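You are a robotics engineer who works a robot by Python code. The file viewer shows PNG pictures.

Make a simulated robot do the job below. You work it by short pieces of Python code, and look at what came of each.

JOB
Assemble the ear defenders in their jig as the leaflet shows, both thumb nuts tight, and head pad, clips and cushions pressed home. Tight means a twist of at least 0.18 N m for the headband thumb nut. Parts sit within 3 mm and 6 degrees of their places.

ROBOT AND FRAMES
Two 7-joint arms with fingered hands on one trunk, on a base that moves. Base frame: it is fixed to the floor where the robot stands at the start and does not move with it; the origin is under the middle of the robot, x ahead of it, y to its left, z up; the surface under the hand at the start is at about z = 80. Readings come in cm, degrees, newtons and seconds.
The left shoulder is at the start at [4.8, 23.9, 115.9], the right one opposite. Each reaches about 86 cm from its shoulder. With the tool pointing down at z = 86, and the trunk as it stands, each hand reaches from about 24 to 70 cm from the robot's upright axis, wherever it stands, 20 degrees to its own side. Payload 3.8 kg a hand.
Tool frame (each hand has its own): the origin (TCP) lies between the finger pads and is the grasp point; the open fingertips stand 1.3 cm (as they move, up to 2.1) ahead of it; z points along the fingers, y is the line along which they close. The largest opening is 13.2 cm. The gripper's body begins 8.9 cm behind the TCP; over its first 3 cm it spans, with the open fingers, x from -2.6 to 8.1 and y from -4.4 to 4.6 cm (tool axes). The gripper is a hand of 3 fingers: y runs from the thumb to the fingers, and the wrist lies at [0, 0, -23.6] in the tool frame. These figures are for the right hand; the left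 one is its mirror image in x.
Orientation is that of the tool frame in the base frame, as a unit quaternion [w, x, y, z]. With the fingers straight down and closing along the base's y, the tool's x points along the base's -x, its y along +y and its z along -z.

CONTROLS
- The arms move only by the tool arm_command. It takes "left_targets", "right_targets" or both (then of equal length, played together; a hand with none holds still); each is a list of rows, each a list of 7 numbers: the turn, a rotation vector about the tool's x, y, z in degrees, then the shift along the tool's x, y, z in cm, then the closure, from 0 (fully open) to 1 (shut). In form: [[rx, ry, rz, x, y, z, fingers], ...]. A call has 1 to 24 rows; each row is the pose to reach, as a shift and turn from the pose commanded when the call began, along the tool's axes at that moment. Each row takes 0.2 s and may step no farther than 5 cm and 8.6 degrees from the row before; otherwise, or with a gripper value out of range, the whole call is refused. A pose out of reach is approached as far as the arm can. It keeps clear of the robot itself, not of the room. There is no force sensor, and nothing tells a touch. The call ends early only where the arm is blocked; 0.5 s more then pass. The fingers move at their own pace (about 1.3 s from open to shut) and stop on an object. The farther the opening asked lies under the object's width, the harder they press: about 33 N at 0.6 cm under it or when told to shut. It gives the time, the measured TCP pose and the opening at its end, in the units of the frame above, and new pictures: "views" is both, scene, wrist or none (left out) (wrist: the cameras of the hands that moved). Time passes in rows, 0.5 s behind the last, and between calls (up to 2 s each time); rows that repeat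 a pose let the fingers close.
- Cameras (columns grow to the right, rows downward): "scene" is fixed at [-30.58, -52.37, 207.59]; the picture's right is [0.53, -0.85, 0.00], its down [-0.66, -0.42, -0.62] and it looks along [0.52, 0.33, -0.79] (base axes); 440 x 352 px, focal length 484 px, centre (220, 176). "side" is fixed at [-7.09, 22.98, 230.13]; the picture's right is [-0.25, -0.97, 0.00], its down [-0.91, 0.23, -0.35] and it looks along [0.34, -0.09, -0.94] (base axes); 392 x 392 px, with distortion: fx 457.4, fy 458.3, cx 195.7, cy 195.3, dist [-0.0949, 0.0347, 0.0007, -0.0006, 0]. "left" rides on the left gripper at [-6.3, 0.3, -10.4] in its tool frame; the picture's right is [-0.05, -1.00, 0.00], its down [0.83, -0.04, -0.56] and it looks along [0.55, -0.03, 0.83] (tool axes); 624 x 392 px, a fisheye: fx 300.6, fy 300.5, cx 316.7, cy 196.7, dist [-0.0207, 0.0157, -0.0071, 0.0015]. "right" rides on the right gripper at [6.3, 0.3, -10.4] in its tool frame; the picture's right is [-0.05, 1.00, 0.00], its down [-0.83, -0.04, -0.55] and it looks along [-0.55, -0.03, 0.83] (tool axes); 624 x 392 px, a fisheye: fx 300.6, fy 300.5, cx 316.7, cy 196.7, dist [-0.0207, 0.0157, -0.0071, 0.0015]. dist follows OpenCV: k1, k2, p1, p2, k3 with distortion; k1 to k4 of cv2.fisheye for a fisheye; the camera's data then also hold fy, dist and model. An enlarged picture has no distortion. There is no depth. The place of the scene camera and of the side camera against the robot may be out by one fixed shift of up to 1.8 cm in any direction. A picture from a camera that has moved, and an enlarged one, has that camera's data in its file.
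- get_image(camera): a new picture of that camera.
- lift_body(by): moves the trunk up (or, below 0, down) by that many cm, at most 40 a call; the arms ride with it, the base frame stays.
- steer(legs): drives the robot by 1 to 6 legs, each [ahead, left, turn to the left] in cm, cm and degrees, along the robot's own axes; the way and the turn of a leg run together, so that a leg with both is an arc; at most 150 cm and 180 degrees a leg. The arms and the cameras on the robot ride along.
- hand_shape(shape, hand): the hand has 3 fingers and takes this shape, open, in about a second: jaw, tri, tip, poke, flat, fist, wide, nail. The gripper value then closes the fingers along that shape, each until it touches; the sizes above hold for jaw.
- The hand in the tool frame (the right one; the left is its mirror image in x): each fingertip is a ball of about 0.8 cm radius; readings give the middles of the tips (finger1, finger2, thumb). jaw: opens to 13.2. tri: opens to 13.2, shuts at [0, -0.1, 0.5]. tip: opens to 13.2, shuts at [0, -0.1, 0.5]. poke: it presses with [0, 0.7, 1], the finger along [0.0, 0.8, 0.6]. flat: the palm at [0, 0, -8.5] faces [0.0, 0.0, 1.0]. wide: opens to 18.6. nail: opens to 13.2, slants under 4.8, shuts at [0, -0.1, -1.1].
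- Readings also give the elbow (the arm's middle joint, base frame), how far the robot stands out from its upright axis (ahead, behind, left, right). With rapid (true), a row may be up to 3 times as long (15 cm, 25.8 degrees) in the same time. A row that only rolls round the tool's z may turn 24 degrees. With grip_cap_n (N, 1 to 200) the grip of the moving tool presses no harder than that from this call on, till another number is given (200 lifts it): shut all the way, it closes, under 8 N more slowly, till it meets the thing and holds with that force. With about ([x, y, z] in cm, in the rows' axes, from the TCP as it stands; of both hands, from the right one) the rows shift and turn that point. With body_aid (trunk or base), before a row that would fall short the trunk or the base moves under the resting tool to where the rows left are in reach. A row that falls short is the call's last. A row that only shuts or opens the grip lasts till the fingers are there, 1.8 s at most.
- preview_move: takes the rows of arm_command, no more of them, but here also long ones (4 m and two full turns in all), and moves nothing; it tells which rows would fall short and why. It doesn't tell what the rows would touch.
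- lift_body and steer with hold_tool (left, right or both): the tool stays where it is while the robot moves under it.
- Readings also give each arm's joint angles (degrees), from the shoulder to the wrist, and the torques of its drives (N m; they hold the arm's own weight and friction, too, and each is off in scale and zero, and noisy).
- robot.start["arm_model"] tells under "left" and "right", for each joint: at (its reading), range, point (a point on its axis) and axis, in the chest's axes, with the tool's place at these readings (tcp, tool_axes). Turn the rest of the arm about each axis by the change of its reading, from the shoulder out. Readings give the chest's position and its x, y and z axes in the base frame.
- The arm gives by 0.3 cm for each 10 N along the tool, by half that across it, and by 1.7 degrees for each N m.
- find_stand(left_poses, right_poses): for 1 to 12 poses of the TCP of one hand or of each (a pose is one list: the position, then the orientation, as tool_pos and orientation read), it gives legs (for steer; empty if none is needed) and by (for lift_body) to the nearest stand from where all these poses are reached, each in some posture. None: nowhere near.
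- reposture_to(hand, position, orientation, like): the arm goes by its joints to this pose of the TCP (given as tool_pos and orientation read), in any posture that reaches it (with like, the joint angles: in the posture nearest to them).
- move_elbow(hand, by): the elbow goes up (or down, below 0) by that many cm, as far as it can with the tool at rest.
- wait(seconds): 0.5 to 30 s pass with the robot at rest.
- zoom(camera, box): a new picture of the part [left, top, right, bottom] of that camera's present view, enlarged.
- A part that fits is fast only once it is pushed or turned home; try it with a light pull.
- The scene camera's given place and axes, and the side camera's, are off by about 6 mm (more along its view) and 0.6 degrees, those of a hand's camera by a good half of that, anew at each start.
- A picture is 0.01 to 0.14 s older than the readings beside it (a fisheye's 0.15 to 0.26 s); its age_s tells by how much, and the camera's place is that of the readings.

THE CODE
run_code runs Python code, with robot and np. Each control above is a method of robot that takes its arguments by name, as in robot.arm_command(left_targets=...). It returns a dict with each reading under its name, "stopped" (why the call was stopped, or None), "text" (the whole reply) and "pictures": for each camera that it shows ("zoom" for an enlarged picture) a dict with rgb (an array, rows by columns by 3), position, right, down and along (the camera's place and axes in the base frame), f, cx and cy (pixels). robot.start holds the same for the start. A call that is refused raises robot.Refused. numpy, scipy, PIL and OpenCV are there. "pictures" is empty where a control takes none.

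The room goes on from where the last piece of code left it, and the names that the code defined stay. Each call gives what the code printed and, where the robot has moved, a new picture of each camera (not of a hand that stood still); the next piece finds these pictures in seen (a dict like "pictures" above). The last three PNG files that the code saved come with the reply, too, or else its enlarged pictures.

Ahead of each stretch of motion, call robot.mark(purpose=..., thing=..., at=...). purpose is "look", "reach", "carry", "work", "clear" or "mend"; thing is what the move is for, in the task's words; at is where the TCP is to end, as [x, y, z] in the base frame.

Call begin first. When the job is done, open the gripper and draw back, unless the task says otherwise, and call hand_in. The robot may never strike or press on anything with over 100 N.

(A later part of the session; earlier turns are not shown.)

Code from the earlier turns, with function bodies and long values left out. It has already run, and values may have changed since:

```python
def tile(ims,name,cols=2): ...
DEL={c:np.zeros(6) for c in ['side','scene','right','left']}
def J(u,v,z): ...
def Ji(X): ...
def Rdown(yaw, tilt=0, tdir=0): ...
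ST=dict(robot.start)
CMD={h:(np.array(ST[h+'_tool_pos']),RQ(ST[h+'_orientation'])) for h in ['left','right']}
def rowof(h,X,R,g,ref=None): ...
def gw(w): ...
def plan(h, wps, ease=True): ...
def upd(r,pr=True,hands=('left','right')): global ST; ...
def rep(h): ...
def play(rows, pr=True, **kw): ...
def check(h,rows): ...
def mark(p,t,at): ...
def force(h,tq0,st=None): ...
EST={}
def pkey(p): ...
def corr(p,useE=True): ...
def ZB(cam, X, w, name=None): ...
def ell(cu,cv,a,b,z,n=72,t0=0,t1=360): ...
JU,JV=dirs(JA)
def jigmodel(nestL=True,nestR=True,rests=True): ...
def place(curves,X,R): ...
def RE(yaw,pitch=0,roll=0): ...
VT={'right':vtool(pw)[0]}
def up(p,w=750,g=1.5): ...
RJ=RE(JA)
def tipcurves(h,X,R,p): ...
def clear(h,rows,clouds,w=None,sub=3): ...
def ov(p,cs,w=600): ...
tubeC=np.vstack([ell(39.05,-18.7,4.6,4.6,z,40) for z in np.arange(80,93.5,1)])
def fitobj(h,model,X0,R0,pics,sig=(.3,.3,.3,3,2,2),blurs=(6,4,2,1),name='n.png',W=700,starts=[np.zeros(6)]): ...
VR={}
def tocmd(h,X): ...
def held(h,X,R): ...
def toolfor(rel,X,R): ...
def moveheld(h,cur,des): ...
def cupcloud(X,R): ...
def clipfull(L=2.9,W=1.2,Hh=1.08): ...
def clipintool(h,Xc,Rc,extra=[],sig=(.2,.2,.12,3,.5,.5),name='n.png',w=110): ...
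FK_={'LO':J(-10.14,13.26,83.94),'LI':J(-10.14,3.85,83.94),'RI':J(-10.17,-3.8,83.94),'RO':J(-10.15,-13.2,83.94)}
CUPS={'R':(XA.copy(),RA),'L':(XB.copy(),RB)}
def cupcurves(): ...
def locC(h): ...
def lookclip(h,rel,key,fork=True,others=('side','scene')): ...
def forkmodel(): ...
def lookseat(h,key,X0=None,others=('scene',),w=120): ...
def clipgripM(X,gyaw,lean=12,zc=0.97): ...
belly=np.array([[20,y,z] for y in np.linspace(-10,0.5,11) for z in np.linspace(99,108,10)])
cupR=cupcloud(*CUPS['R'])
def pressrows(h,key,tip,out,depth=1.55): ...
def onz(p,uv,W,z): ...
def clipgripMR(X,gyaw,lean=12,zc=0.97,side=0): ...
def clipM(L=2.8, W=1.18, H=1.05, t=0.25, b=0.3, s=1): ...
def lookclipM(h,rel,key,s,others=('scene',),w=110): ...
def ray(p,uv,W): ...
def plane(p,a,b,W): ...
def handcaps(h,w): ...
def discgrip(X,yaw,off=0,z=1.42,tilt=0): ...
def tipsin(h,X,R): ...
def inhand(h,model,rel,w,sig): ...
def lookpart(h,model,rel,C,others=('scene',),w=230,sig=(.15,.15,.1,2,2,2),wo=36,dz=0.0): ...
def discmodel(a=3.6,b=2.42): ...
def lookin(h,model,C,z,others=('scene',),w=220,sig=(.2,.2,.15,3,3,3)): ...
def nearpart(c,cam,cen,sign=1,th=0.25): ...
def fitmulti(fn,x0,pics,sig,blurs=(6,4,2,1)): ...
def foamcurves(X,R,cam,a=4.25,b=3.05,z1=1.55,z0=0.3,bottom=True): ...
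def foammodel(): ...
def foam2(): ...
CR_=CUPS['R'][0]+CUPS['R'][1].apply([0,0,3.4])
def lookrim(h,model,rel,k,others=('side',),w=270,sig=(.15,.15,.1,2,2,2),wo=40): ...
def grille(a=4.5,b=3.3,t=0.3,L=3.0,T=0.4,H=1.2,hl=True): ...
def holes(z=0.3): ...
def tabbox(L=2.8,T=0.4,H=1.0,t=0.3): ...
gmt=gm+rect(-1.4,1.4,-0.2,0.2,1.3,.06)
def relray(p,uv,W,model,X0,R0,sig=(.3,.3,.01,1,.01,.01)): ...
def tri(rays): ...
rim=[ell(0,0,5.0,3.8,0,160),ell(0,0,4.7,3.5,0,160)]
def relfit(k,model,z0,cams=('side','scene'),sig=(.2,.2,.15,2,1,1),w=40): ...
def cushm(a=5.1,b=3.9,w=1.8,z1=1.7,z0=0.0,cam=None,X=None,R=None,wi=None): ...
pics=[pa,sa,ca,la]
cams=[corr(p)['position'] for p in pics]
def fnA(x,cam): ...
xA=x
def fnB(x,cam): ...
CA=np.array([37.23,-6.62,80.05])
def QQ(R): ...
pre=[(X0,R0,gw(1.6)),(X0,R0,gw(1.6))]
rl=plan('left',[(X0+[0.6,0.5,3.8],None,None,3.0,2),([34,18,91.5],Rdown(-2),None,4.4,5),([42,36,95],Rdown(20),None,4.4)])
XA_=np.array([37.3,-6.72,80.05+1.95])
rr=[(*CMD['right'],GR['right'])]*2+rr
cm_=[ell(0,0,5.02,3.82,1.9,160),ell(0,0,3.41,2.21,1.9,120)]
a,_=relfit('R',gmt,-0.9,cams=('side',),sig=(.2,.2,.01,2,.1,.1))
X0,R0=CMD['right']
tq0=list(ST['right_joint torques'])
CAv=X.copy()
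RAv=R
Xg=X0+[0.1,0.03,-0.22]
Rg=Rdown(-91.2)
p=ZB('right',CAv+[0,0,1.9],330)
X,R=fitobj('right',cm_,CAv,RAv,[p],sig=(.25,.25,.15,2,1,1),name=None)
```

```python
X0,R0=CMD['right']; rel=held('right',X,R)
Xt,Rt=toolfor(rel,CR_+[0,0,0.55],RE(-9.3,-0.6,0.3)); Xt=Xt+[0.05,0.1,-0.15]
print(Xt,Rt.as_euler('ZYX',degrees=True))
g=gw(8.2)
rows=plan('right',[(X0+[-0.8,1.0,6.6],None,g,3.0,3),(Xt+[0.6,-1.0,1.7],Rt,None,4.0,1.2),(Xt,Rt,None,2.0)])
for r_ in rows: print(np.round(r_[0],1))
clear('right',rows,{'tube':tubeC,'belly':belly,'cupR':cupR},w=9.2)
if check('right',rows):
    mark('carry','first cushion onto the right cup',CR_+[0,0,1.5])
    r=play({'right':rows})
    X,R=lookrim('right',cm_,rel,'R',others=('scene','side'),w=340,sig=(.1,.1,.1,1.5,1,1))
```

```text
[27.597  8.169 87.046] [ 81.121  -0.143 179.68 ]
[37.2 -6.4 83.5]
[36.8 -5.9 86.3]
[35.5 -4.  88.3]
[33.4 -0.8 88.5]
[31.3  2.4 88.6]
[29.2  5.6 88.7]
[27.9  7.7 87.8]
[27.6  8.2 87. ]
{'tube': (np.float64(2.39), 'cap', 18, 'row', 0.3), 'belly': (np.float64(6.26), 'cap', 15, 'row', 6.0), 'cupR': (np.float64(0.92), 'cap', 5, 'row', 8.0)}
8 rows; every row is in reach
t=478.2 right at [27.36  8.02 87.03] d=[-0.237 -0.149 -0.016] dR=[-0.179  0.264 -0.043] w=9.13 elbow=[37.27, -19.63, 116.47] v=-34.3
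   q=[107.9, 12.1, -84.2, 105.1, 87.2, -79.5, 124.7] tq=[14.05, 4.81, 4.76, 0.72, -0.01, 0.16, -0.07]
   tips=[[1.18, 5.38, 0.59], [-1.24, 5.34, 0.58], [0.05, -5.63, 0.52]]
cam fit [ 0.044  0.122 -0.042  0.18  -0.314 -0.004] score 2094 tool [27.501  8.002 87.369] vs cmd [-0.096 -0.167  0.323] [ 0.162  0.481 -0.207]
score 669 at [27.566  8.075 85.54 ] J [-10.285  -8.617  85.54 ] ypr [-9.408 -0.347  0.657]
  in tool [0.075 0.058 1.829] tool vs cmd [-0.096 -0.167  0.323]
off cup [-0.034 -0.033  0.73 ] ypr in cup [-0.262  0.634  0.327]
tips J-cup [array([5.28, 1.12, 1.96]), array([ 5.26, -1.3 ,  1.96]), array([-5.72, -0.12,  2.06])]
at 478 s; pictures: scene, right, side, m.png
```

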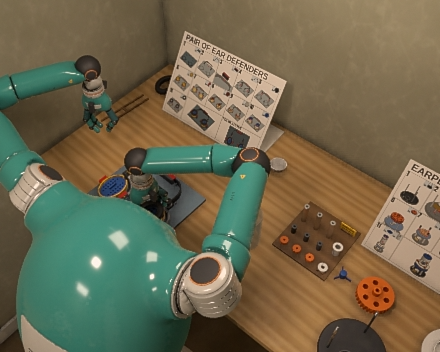

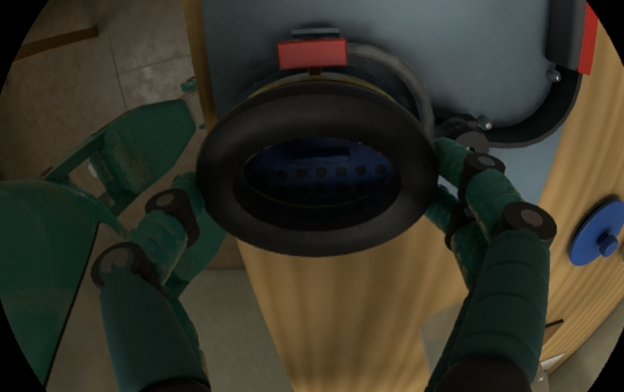

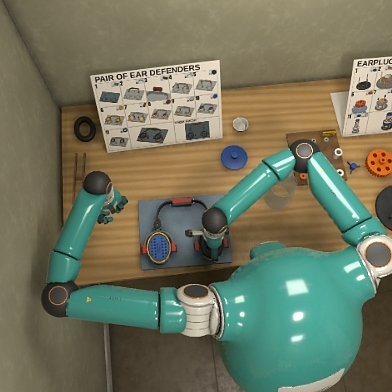

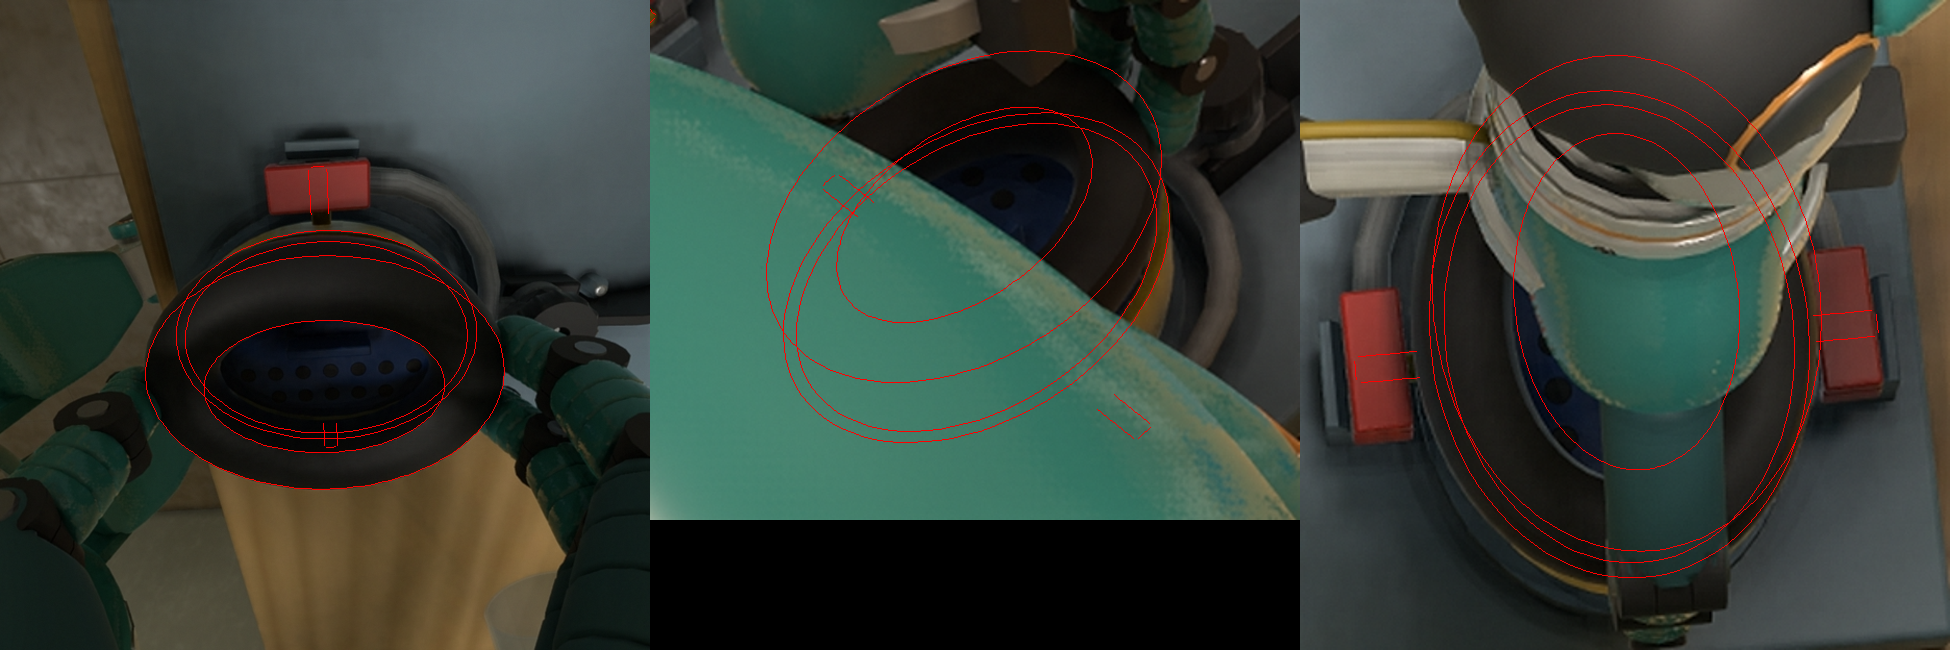

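```python
Cc=CR_+[0,0,1.2]
s_=ZB('side',Cc,40); c_=ZB('scene',Cc,40); l_=ZB('left',Cc,110)
def cfull(X,R,cam,z0=0.3): return place(cushm(5.02,3.82,1.61,1.9,z0,cam,X,R),X,R)
def gam(p,g=2.2):
    q=dict(p); q['rgb']=(255*(p['rgb']/255.)**(1/g)).astype(np.uint8); return q
tile([ov(gam(q),cfull(X,R,corr(q)['position']),650) for q in (s_,c_,l_)]+[up(q,650,2.2) for q in (s_,c_,l_)],'m.png',3)
```

```text
at 478 s; pictures: m.png
```

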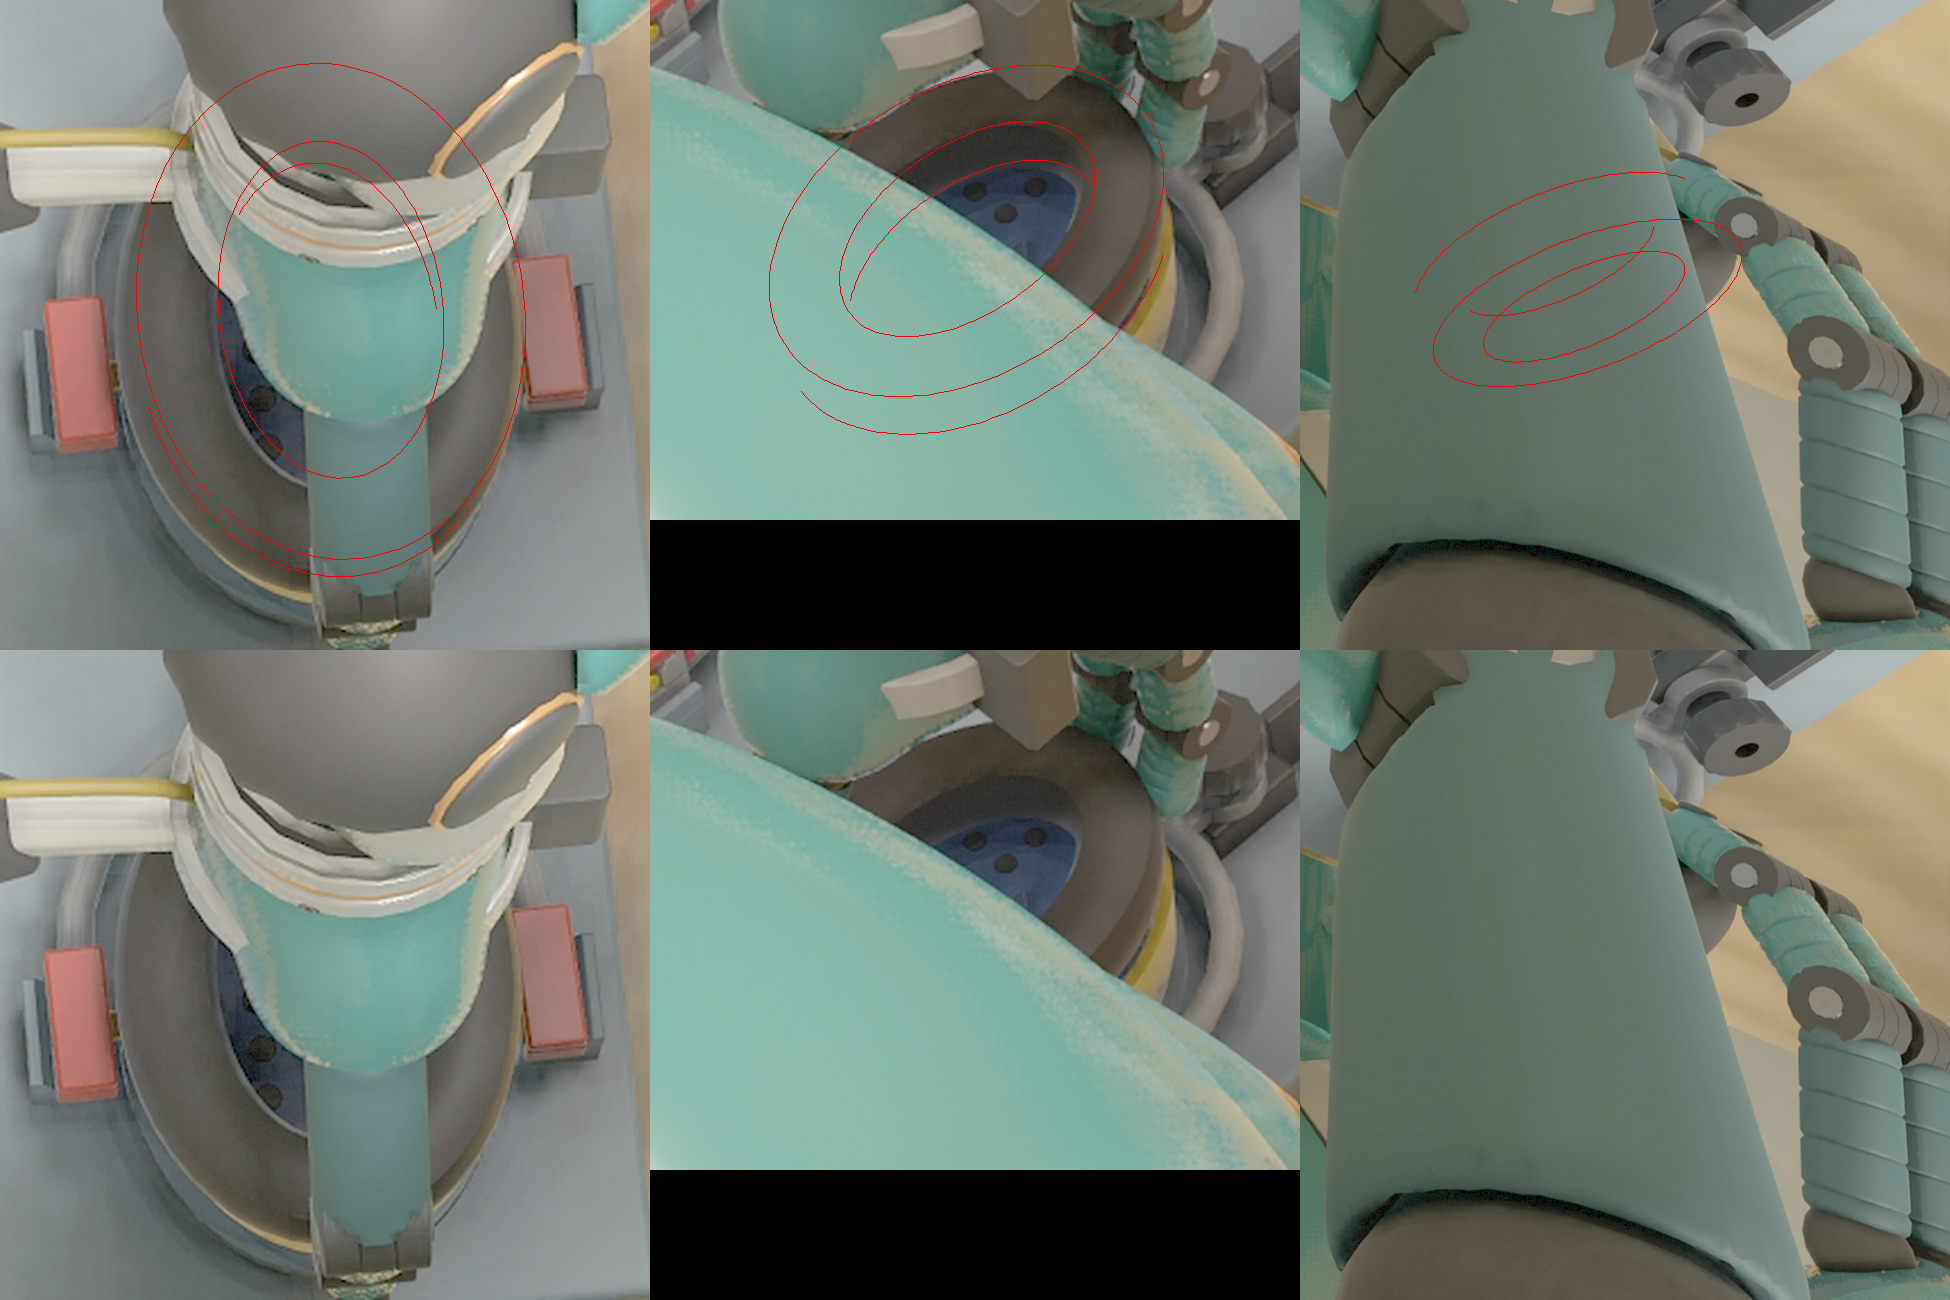

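```python
def fitcush(X0,R0,pics,sig=(.25,.25,.2,1.5),blurs=(6,4,2,1)):
    def fn(x,cam):
        Xx=X0+x[:3]; Rr=RE(x[3])*R0; return cfull(Xx,Rr,cam)
    x=fitmulti(fn,np.zeros(4),pics,sig,blurs=blurs); x=fitmulti(fn,x,pics,np.array(sig)*.5,blurs=(2,1))
    return X0+x[:3],RE(x[3])*R0
X2,R2=fitcush(X-0.2*JU+0.15*JV,R,[s_,c_]); print(Ji(X2)-Ji(CR_),R2.as_euler('ZYX',degrees=True))
h_=ZB('right',Cc,340); h2=ZB('right',CR_+3*JV,150)
GRr=(J(-10.17,-8.467,83.908),RE(-7.96,-0.96,0.37))
cl=[c_2 for kk in FK_ for c_2 in place(clipfull(2.8),FK_[kk]-[0,0,0.73]+(0.1*JU if kk[0]=='L' else 0),RJ)]
tile([ov(gam(q),cfull(X2,R2,corr(q)['position'])+place(holes(),*GRr),650) for q in (s_,c_)]+[ov(gam(h2,2.6),cl+cupcurves()+place(gmt,*GRr),650)],'m.png',3)
tile([ov(gam(h_,2.6),cl+place(gmt,*GRr)+jigmodel(nestL=False,nestR=False),1100)],'n.png',1)
```

```text
[-0.21   0.217  0.513] [-8.83  -0.347  0.657]
at 478 s; pictures: m.png, n.png
```

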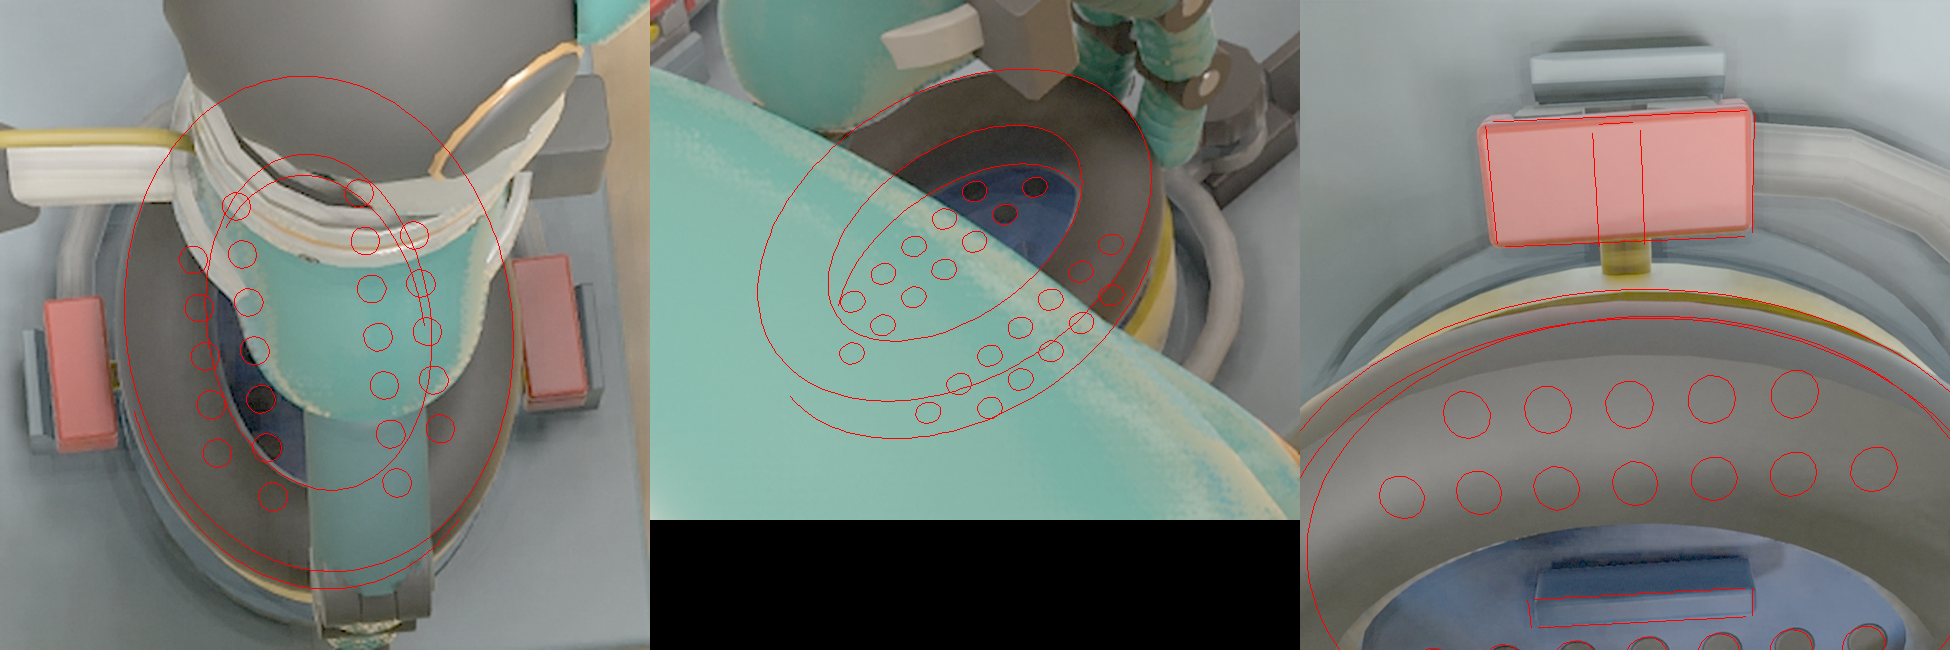

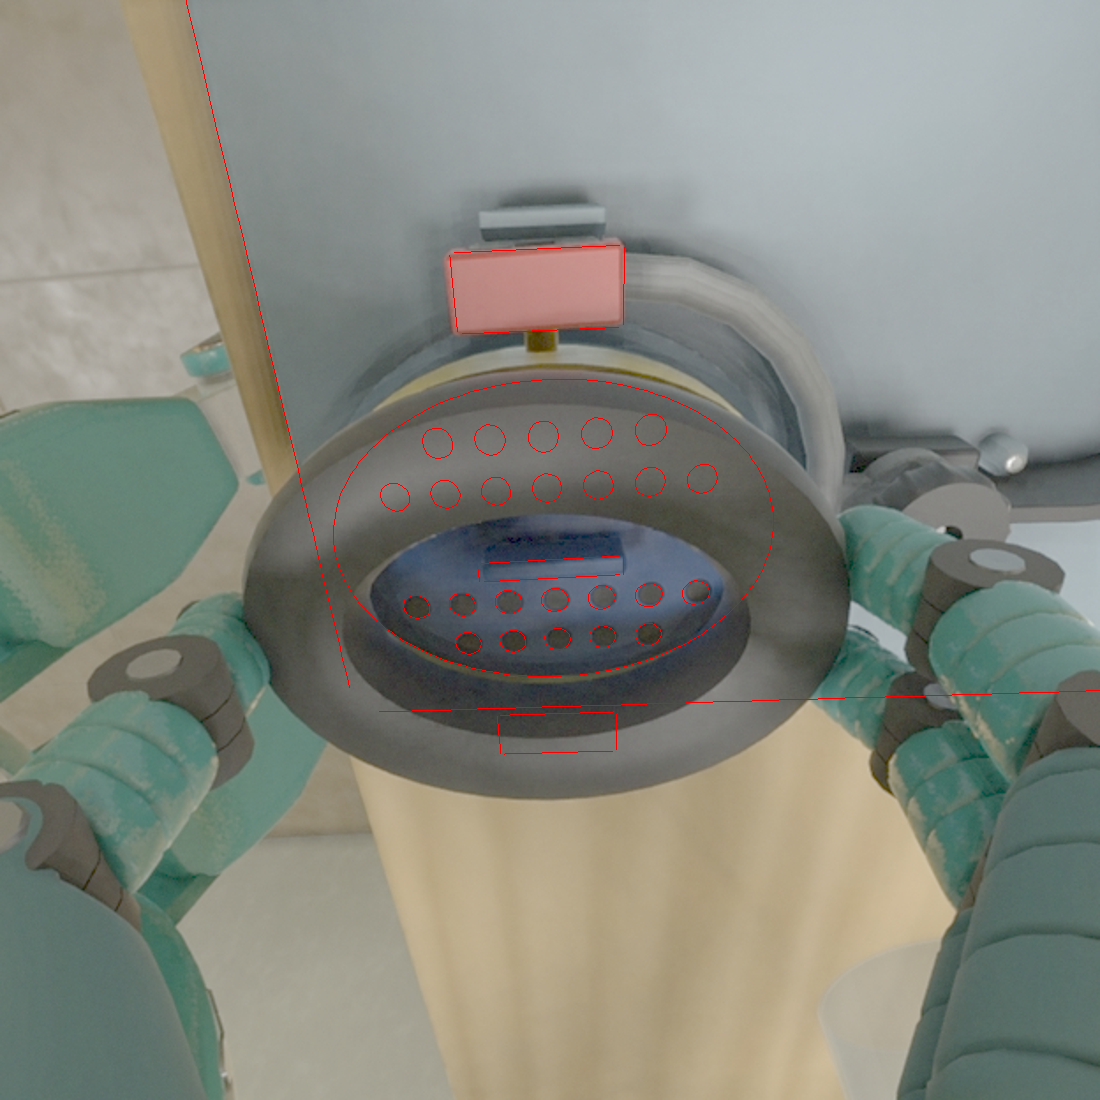

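```python
a1=ZB('side',CR_+3.8*JV-1.5*JU+[0,0,1.5],16); a2=ZB('side',CR_-3.8*JV-1.5*JU+[0,0,1.5],16); a3=ZB('scene',CR_+3.5*JU-2.2*JV+[0,0,1.5],20)
tile([ov(gam(q,2.4),cfull(X,R,corr(q)['position'])+place(rim,CR_,CUPS['R'][1]),650) for q in (a1,a2,a3)]+[up(q,650,2.4) for q in (a1,a2,a3)],'m.png',3)
```

```text
at 478 s; pictures: m.png
```

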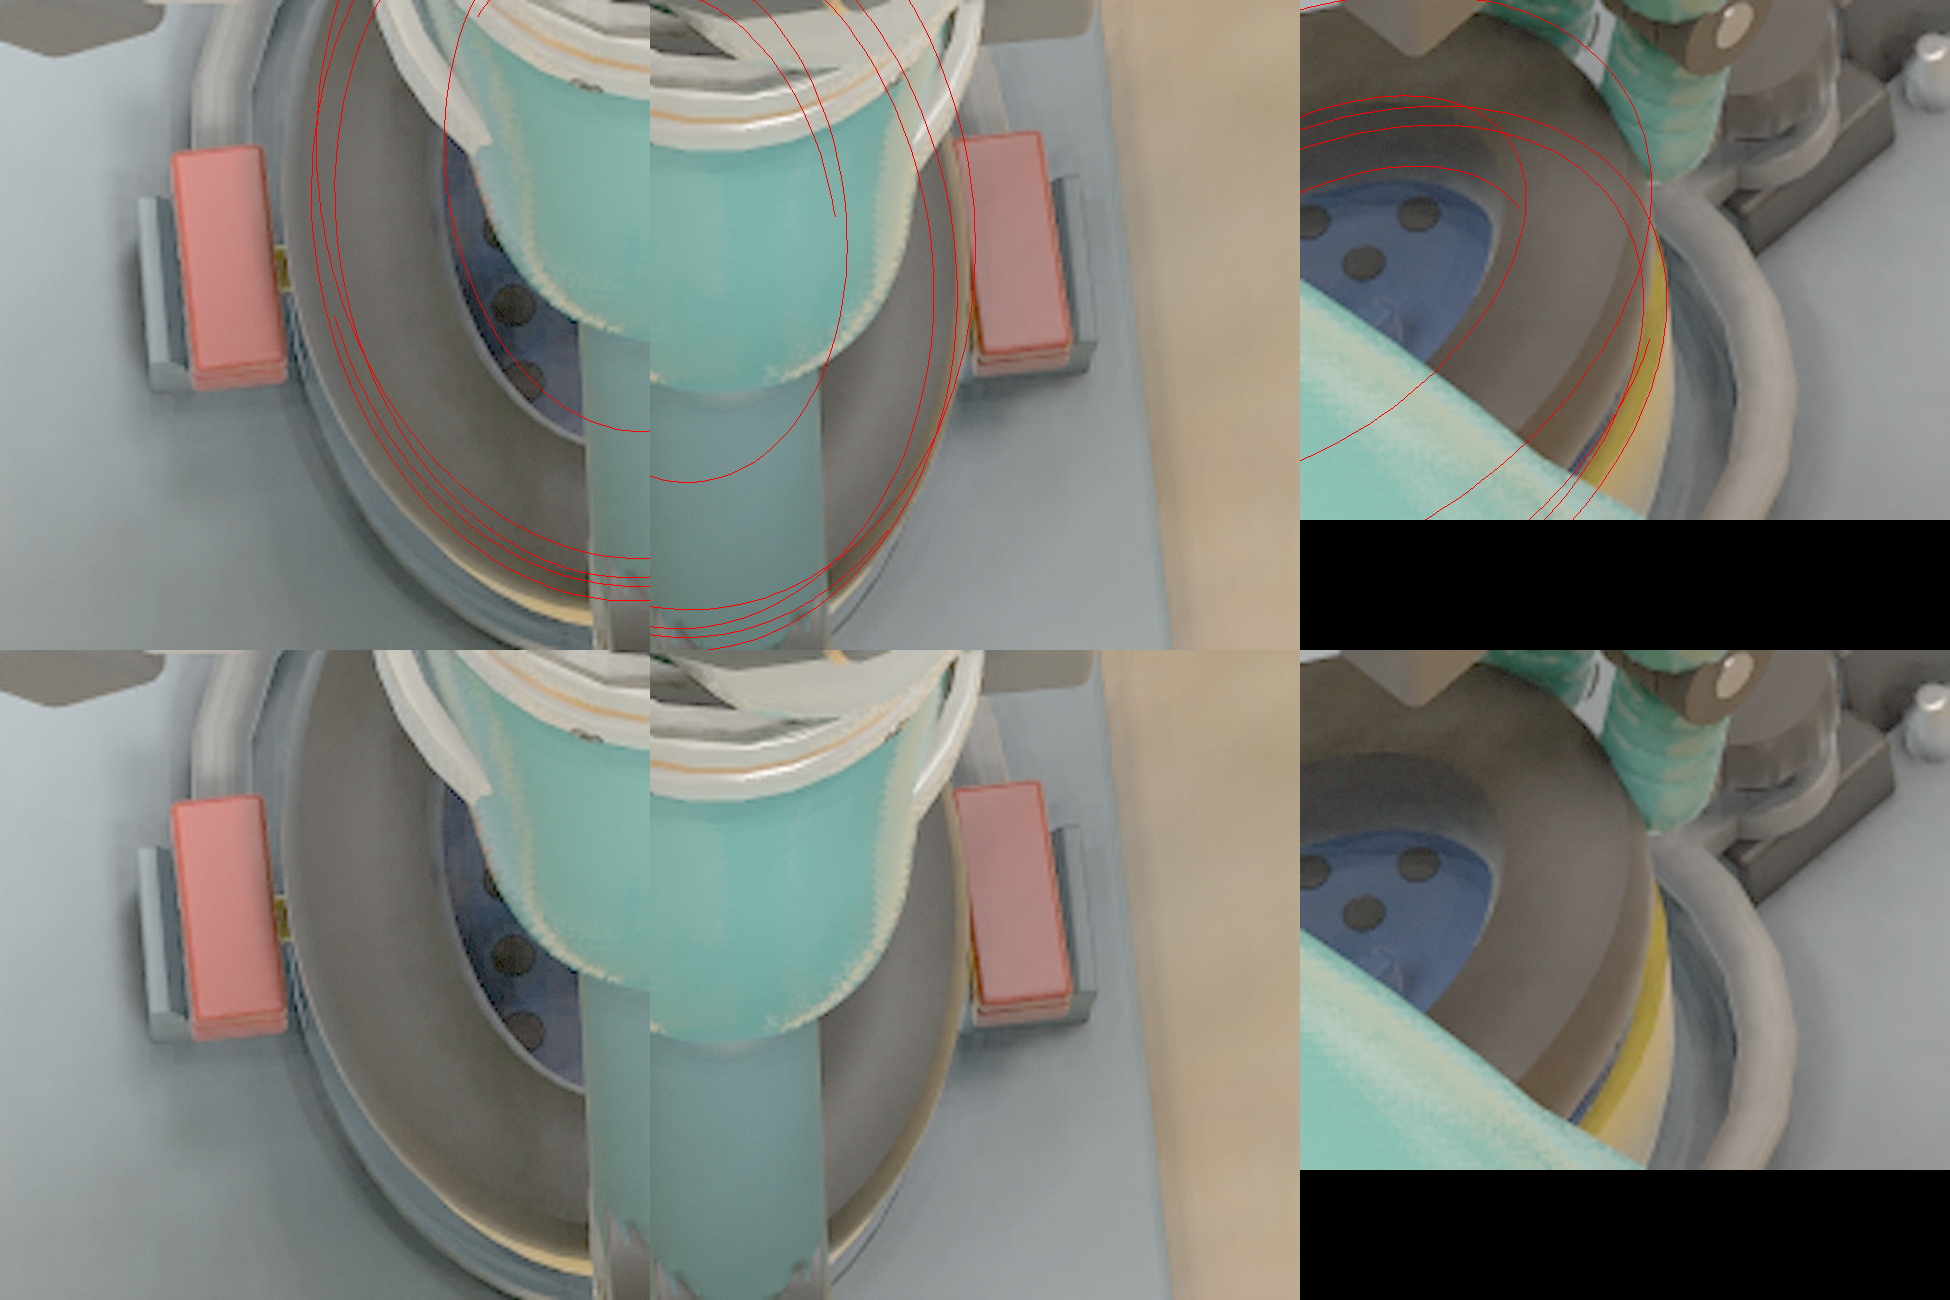

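```python
hz=ZB('right',Cc,300)
tile([ov(gam(hz,2.6),place(cm_,X,R)+place(holes(),*GRr),990),ov(gam(hz,2.6),place(cm_,X2,R2)+place(holes(),*GRr),990)],'m.png',2)
print(corr(hz)['position'],Ji(corr(hz)['position'])-Ji(CR_),EST.get(pkey(hz)),DEL['right'])
print(Ji(X)-Ji(CR_),Ji(X2)-Ji(CR_))
print(Ji(np.array(ST['right_tool_pos']))-Ji(CR_))
```

```text
[28.875 14.239 97.489] [ 0.224  6.263 12.679] [ 0.044  0.122 -0.042  0.18  -0.314 -0.004] [-0.006 -0.154  0.023 -0.069  0.152 -0.158]
[-0.034 -0.033  0.73 ] [-0.21   0.217  0.513]
[-0.227 -0.122  2.22 ]
at 478 s; pictures: m.png
```

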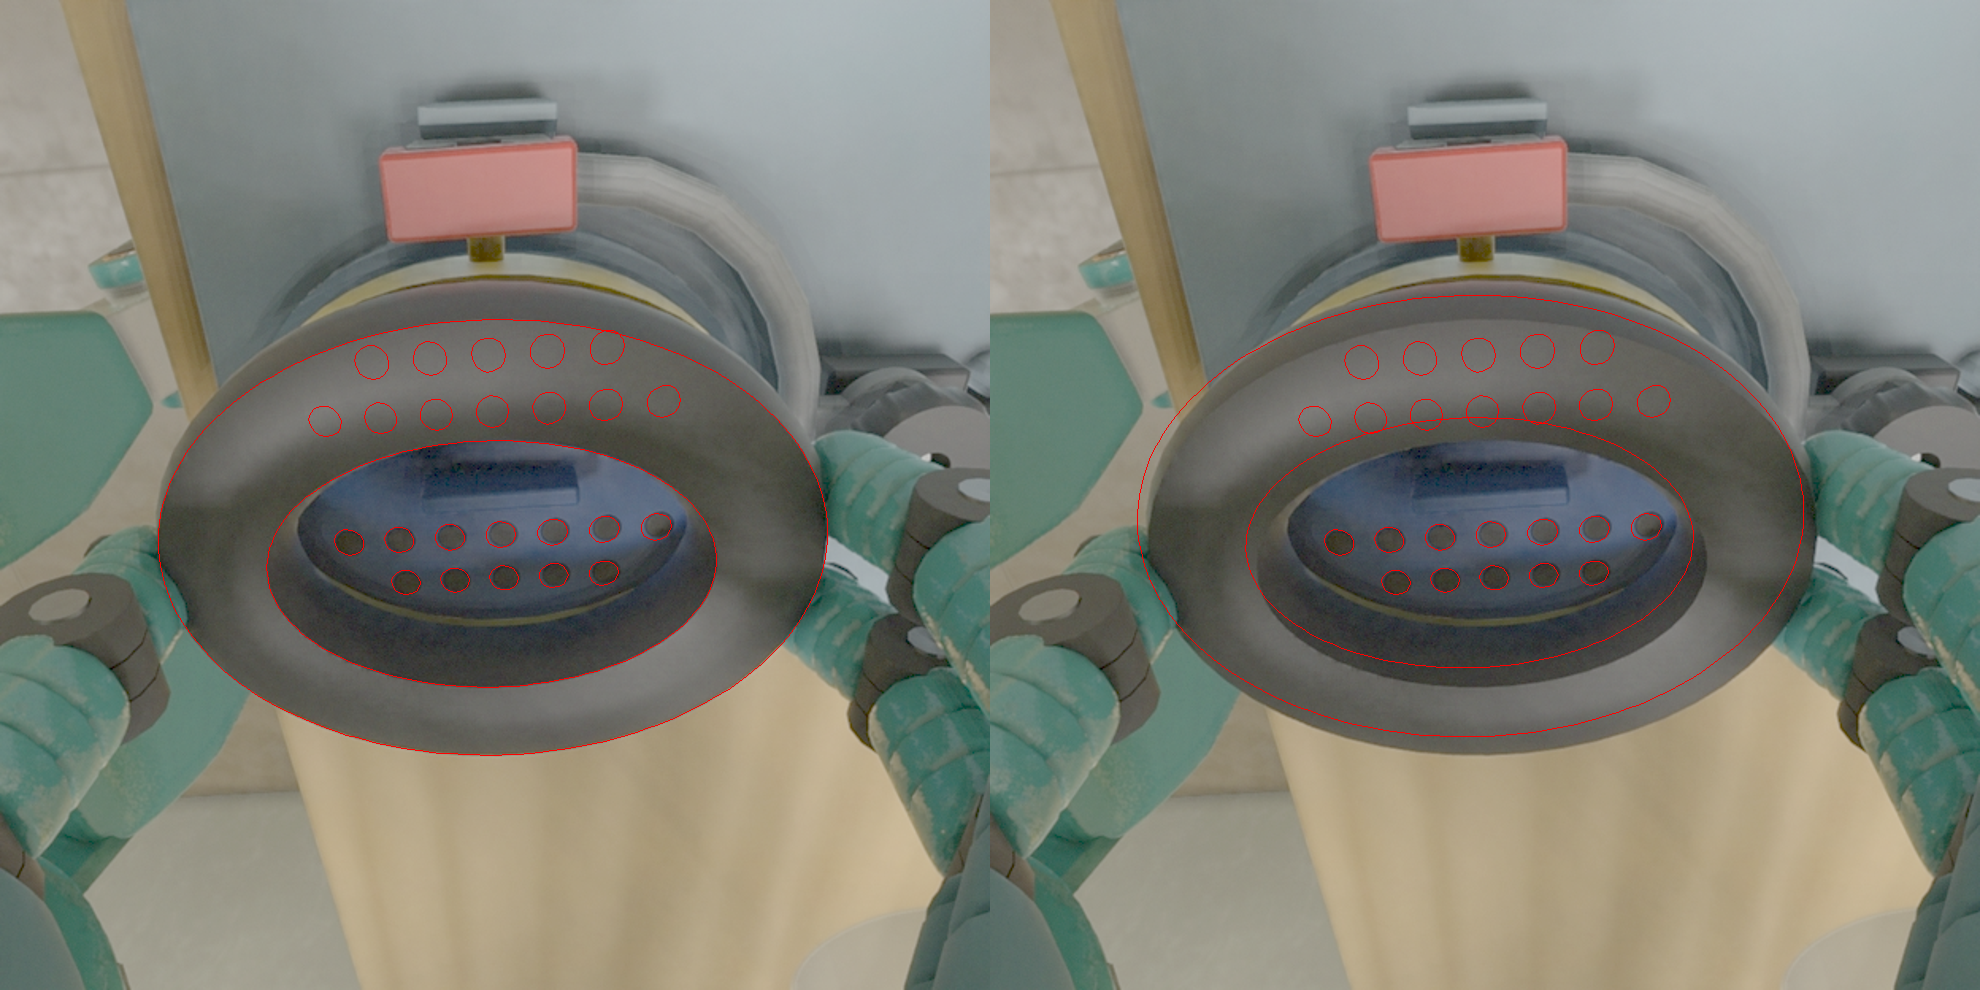

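```python
r=robot.get_image(camera='right'); print({k:v for k,v in r['pictures']['right'].items() if k!='rgb'}); print(r['text'][:300])
r=robot.wait(seconds=0.5); upd(r,False); rep('right')
X,R=lookrim('right',cm_,rel,'R',others=('scene','side'),w=340,sig=(.1,.1,.1,1.5,1,1))
s_=ZB('side',Cc,40); c_=ZB('scene',Cc,40)
X2,R2=fitcush(X,R,[s_,c_]); print('fixed',Ji(X2)-Ji(CR_),R2.as_euler('ZYX',degrees=True))
```

```text
{'position': array([28.83, 14.21, 97.49]), 'right': array([ 0.979, -0.206,  0.002]), 'down': array([-0.173, -0.814,  0.555]), 'along': array([-0.113, -0.543, -0.832]), 'f': 300.6, 'cx': 316.7, 'cy': 196.7, 'fy': 300.5, 'dist': array([-0.021,  0.016, -0.007,  0.002]), 'model': 'fisheye', 'age_s': 0.226}
taken
t=478.7 right at [27.37  8.01 87.04] d=[-0.227 -0.159 -0.006] dR=[ 0.07   0.326 -0.042] w=9.13 elbow=[37.47, -19.49, 116.2] v=-34.1
   q=[107.8, 12.2, -84.1, 105.2, 87.2, -79.5, 124.6] tq=[14.65, 4.84, 5.09, 1.14, 0.14, 0.06, -0.11]
   tips=[[1.18, 5.38, 0.59], [-1.24, 5.34, 0.58], [0.05, -5.63, 0.52]]
cam fit [-0.1   -0.009  0.043  0.45  -0.287  0.029] score 2049 tool [27.404  8.128 87.213] vs cmd [-0.193 -0.042  0.167] [ 0.535  0.396 -0.156]
score 668 at [27.471  8.209 85.383] J [-10.401  -8.501  85.383] ypr [-9.273 -0.369  0.97 ]
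  in tool [0.072 0.058 1.83 ] tool vs cmd [-0.193 -0.042  0.167]
off cup [-0.15   0.083  0.573] ypr in cup [-0.127  0.612  0.643]
tips J-cup [array([5.16, 1.24, 1.81]), array([ 5.15, -1.19,  1.8 ]), array([-5.83, -0.01,  1.9 ])]
fixed [-0.211  0.24   0.58 ] [-9.903 -0.369  0.97 ]
at 479 s; pictures: scene, side, m.png
```

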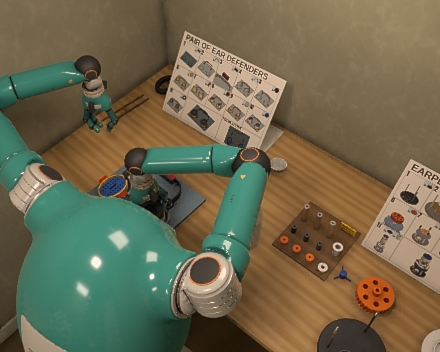

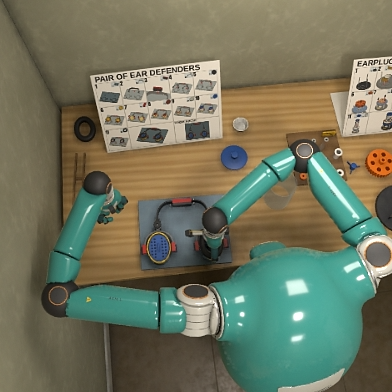

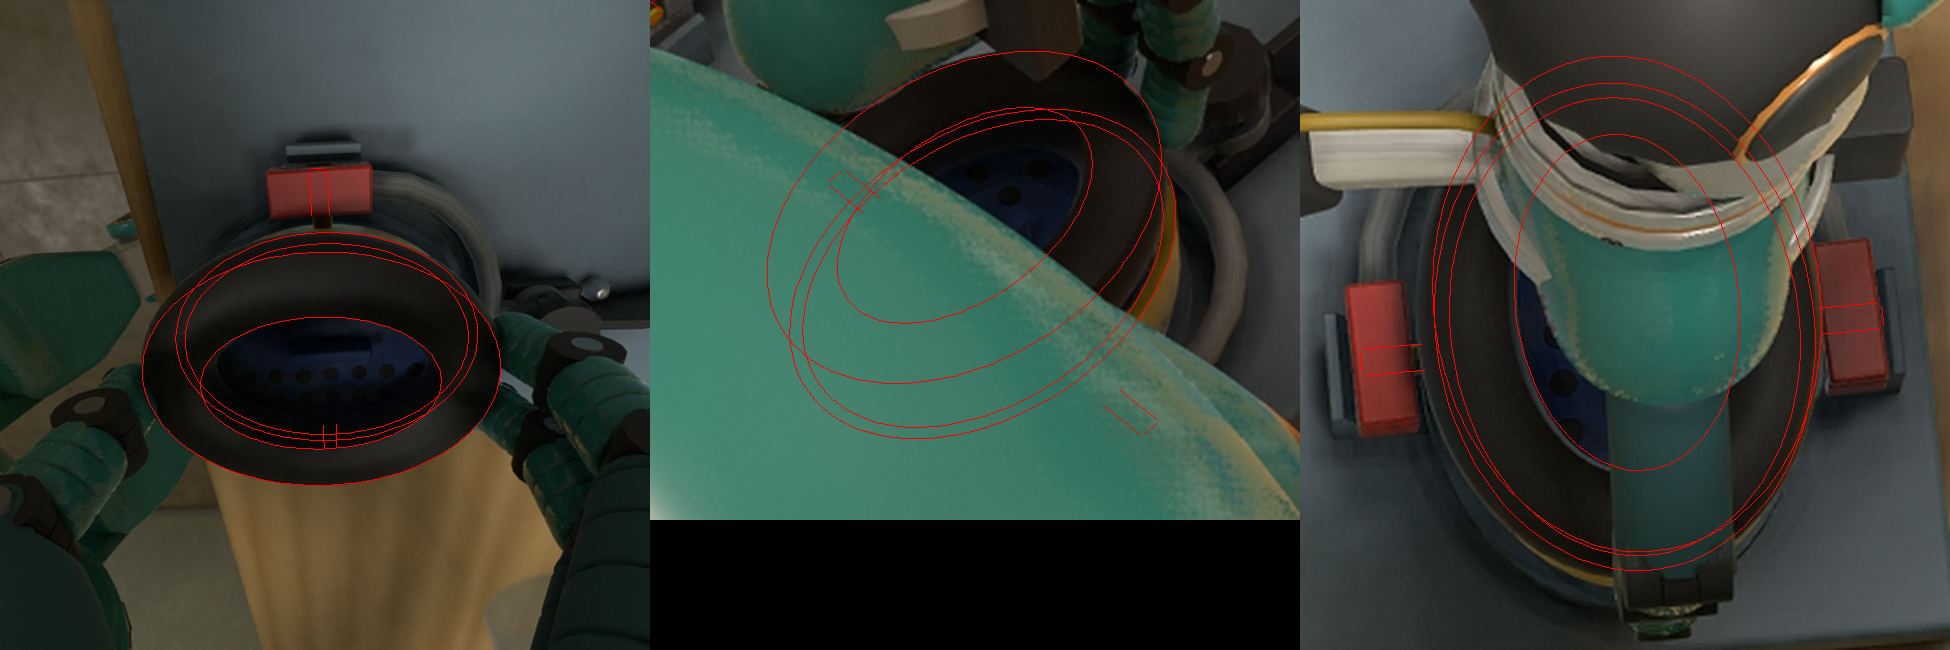

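```python
def cusht(X,R,cam,a=5.02,b=3.82,w=1.61,z1=1.9,z0=0.3,eo=0.18,ei=0.18,thr=0.25):
    cs=[ell(0,0,a,b,z1,160),ell(0,0,a-w,b-w,z1,120)]
    c=R.inv().apply(cam-X); t=np.linspace(0,2*np.pi,200,endpoint=False)
    for aa,bb,s,e in ((a+eo,b+eo,1,eo),(a-w-ei,b-w-ei,-1,ei)):
        P=np.c_[aa*np.cos(t),bb*np.sin(t),z0+0*t]; n=s*np.c_[np.cos(t)/aa,np.sin(t)/bb,0*t]; n/=np.linalg.norm(n,axis=1)[:,None]; n[:,2]=0.18/1.6
        d=c-P; d/=np.linalg.norm(d,axis=1)[:,None]; v=(n*d).sum(1)>0.09
        if v.all(): cs.append(P)
        elif v.any():
            k=np.argmin(v); idx=np.roll(np.arange(200),-k); idx=idx[v[idx]]
            if len(idx)>3: cs.append(P[idx])
    return place(cs,X,R)
def fnA2(x,cam):
    i=int(np.argmin([np.linalg.norm(cam-c) for c in cams])); X_=np.array([x[0]+(x[10+2*(i-1)] if i else 0),x[1]+(x[11+2*(i-1)] if i else 0),80.05])
    return cusht(X_,RE(x[2]),cam,*x[3:10])
x=np.r_[xA[:7],0.3,0.15,0.15,xA[8:]]
for k in range(2): x=fitmulti(fnA2,x,pics,[.05,.05,.5,.04,.04,.04,.08,.12,.08,.08]+[.05]*6,blurs=(3,2,1)); print(x)
xA2=x
tile([ov(gam(p),fnA2(x,corr(p)['position']),900) for p in pics],'m.png',2)
```

```text
[37.355 -6.812 -1.421  5.024  3.807  1.609  1.948  0.351  0.278  0.105 -0.13   0.196 -0.136  0.196 -0.139  0.133]
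[37.353 -6.812 -1.4    5.025  3.807  1.61   1.95   0.354  0.282  0.104 -0.129  0.197 -0.133  0.196 -0.137  0.135]
at 479 s; pictures: m.png
```

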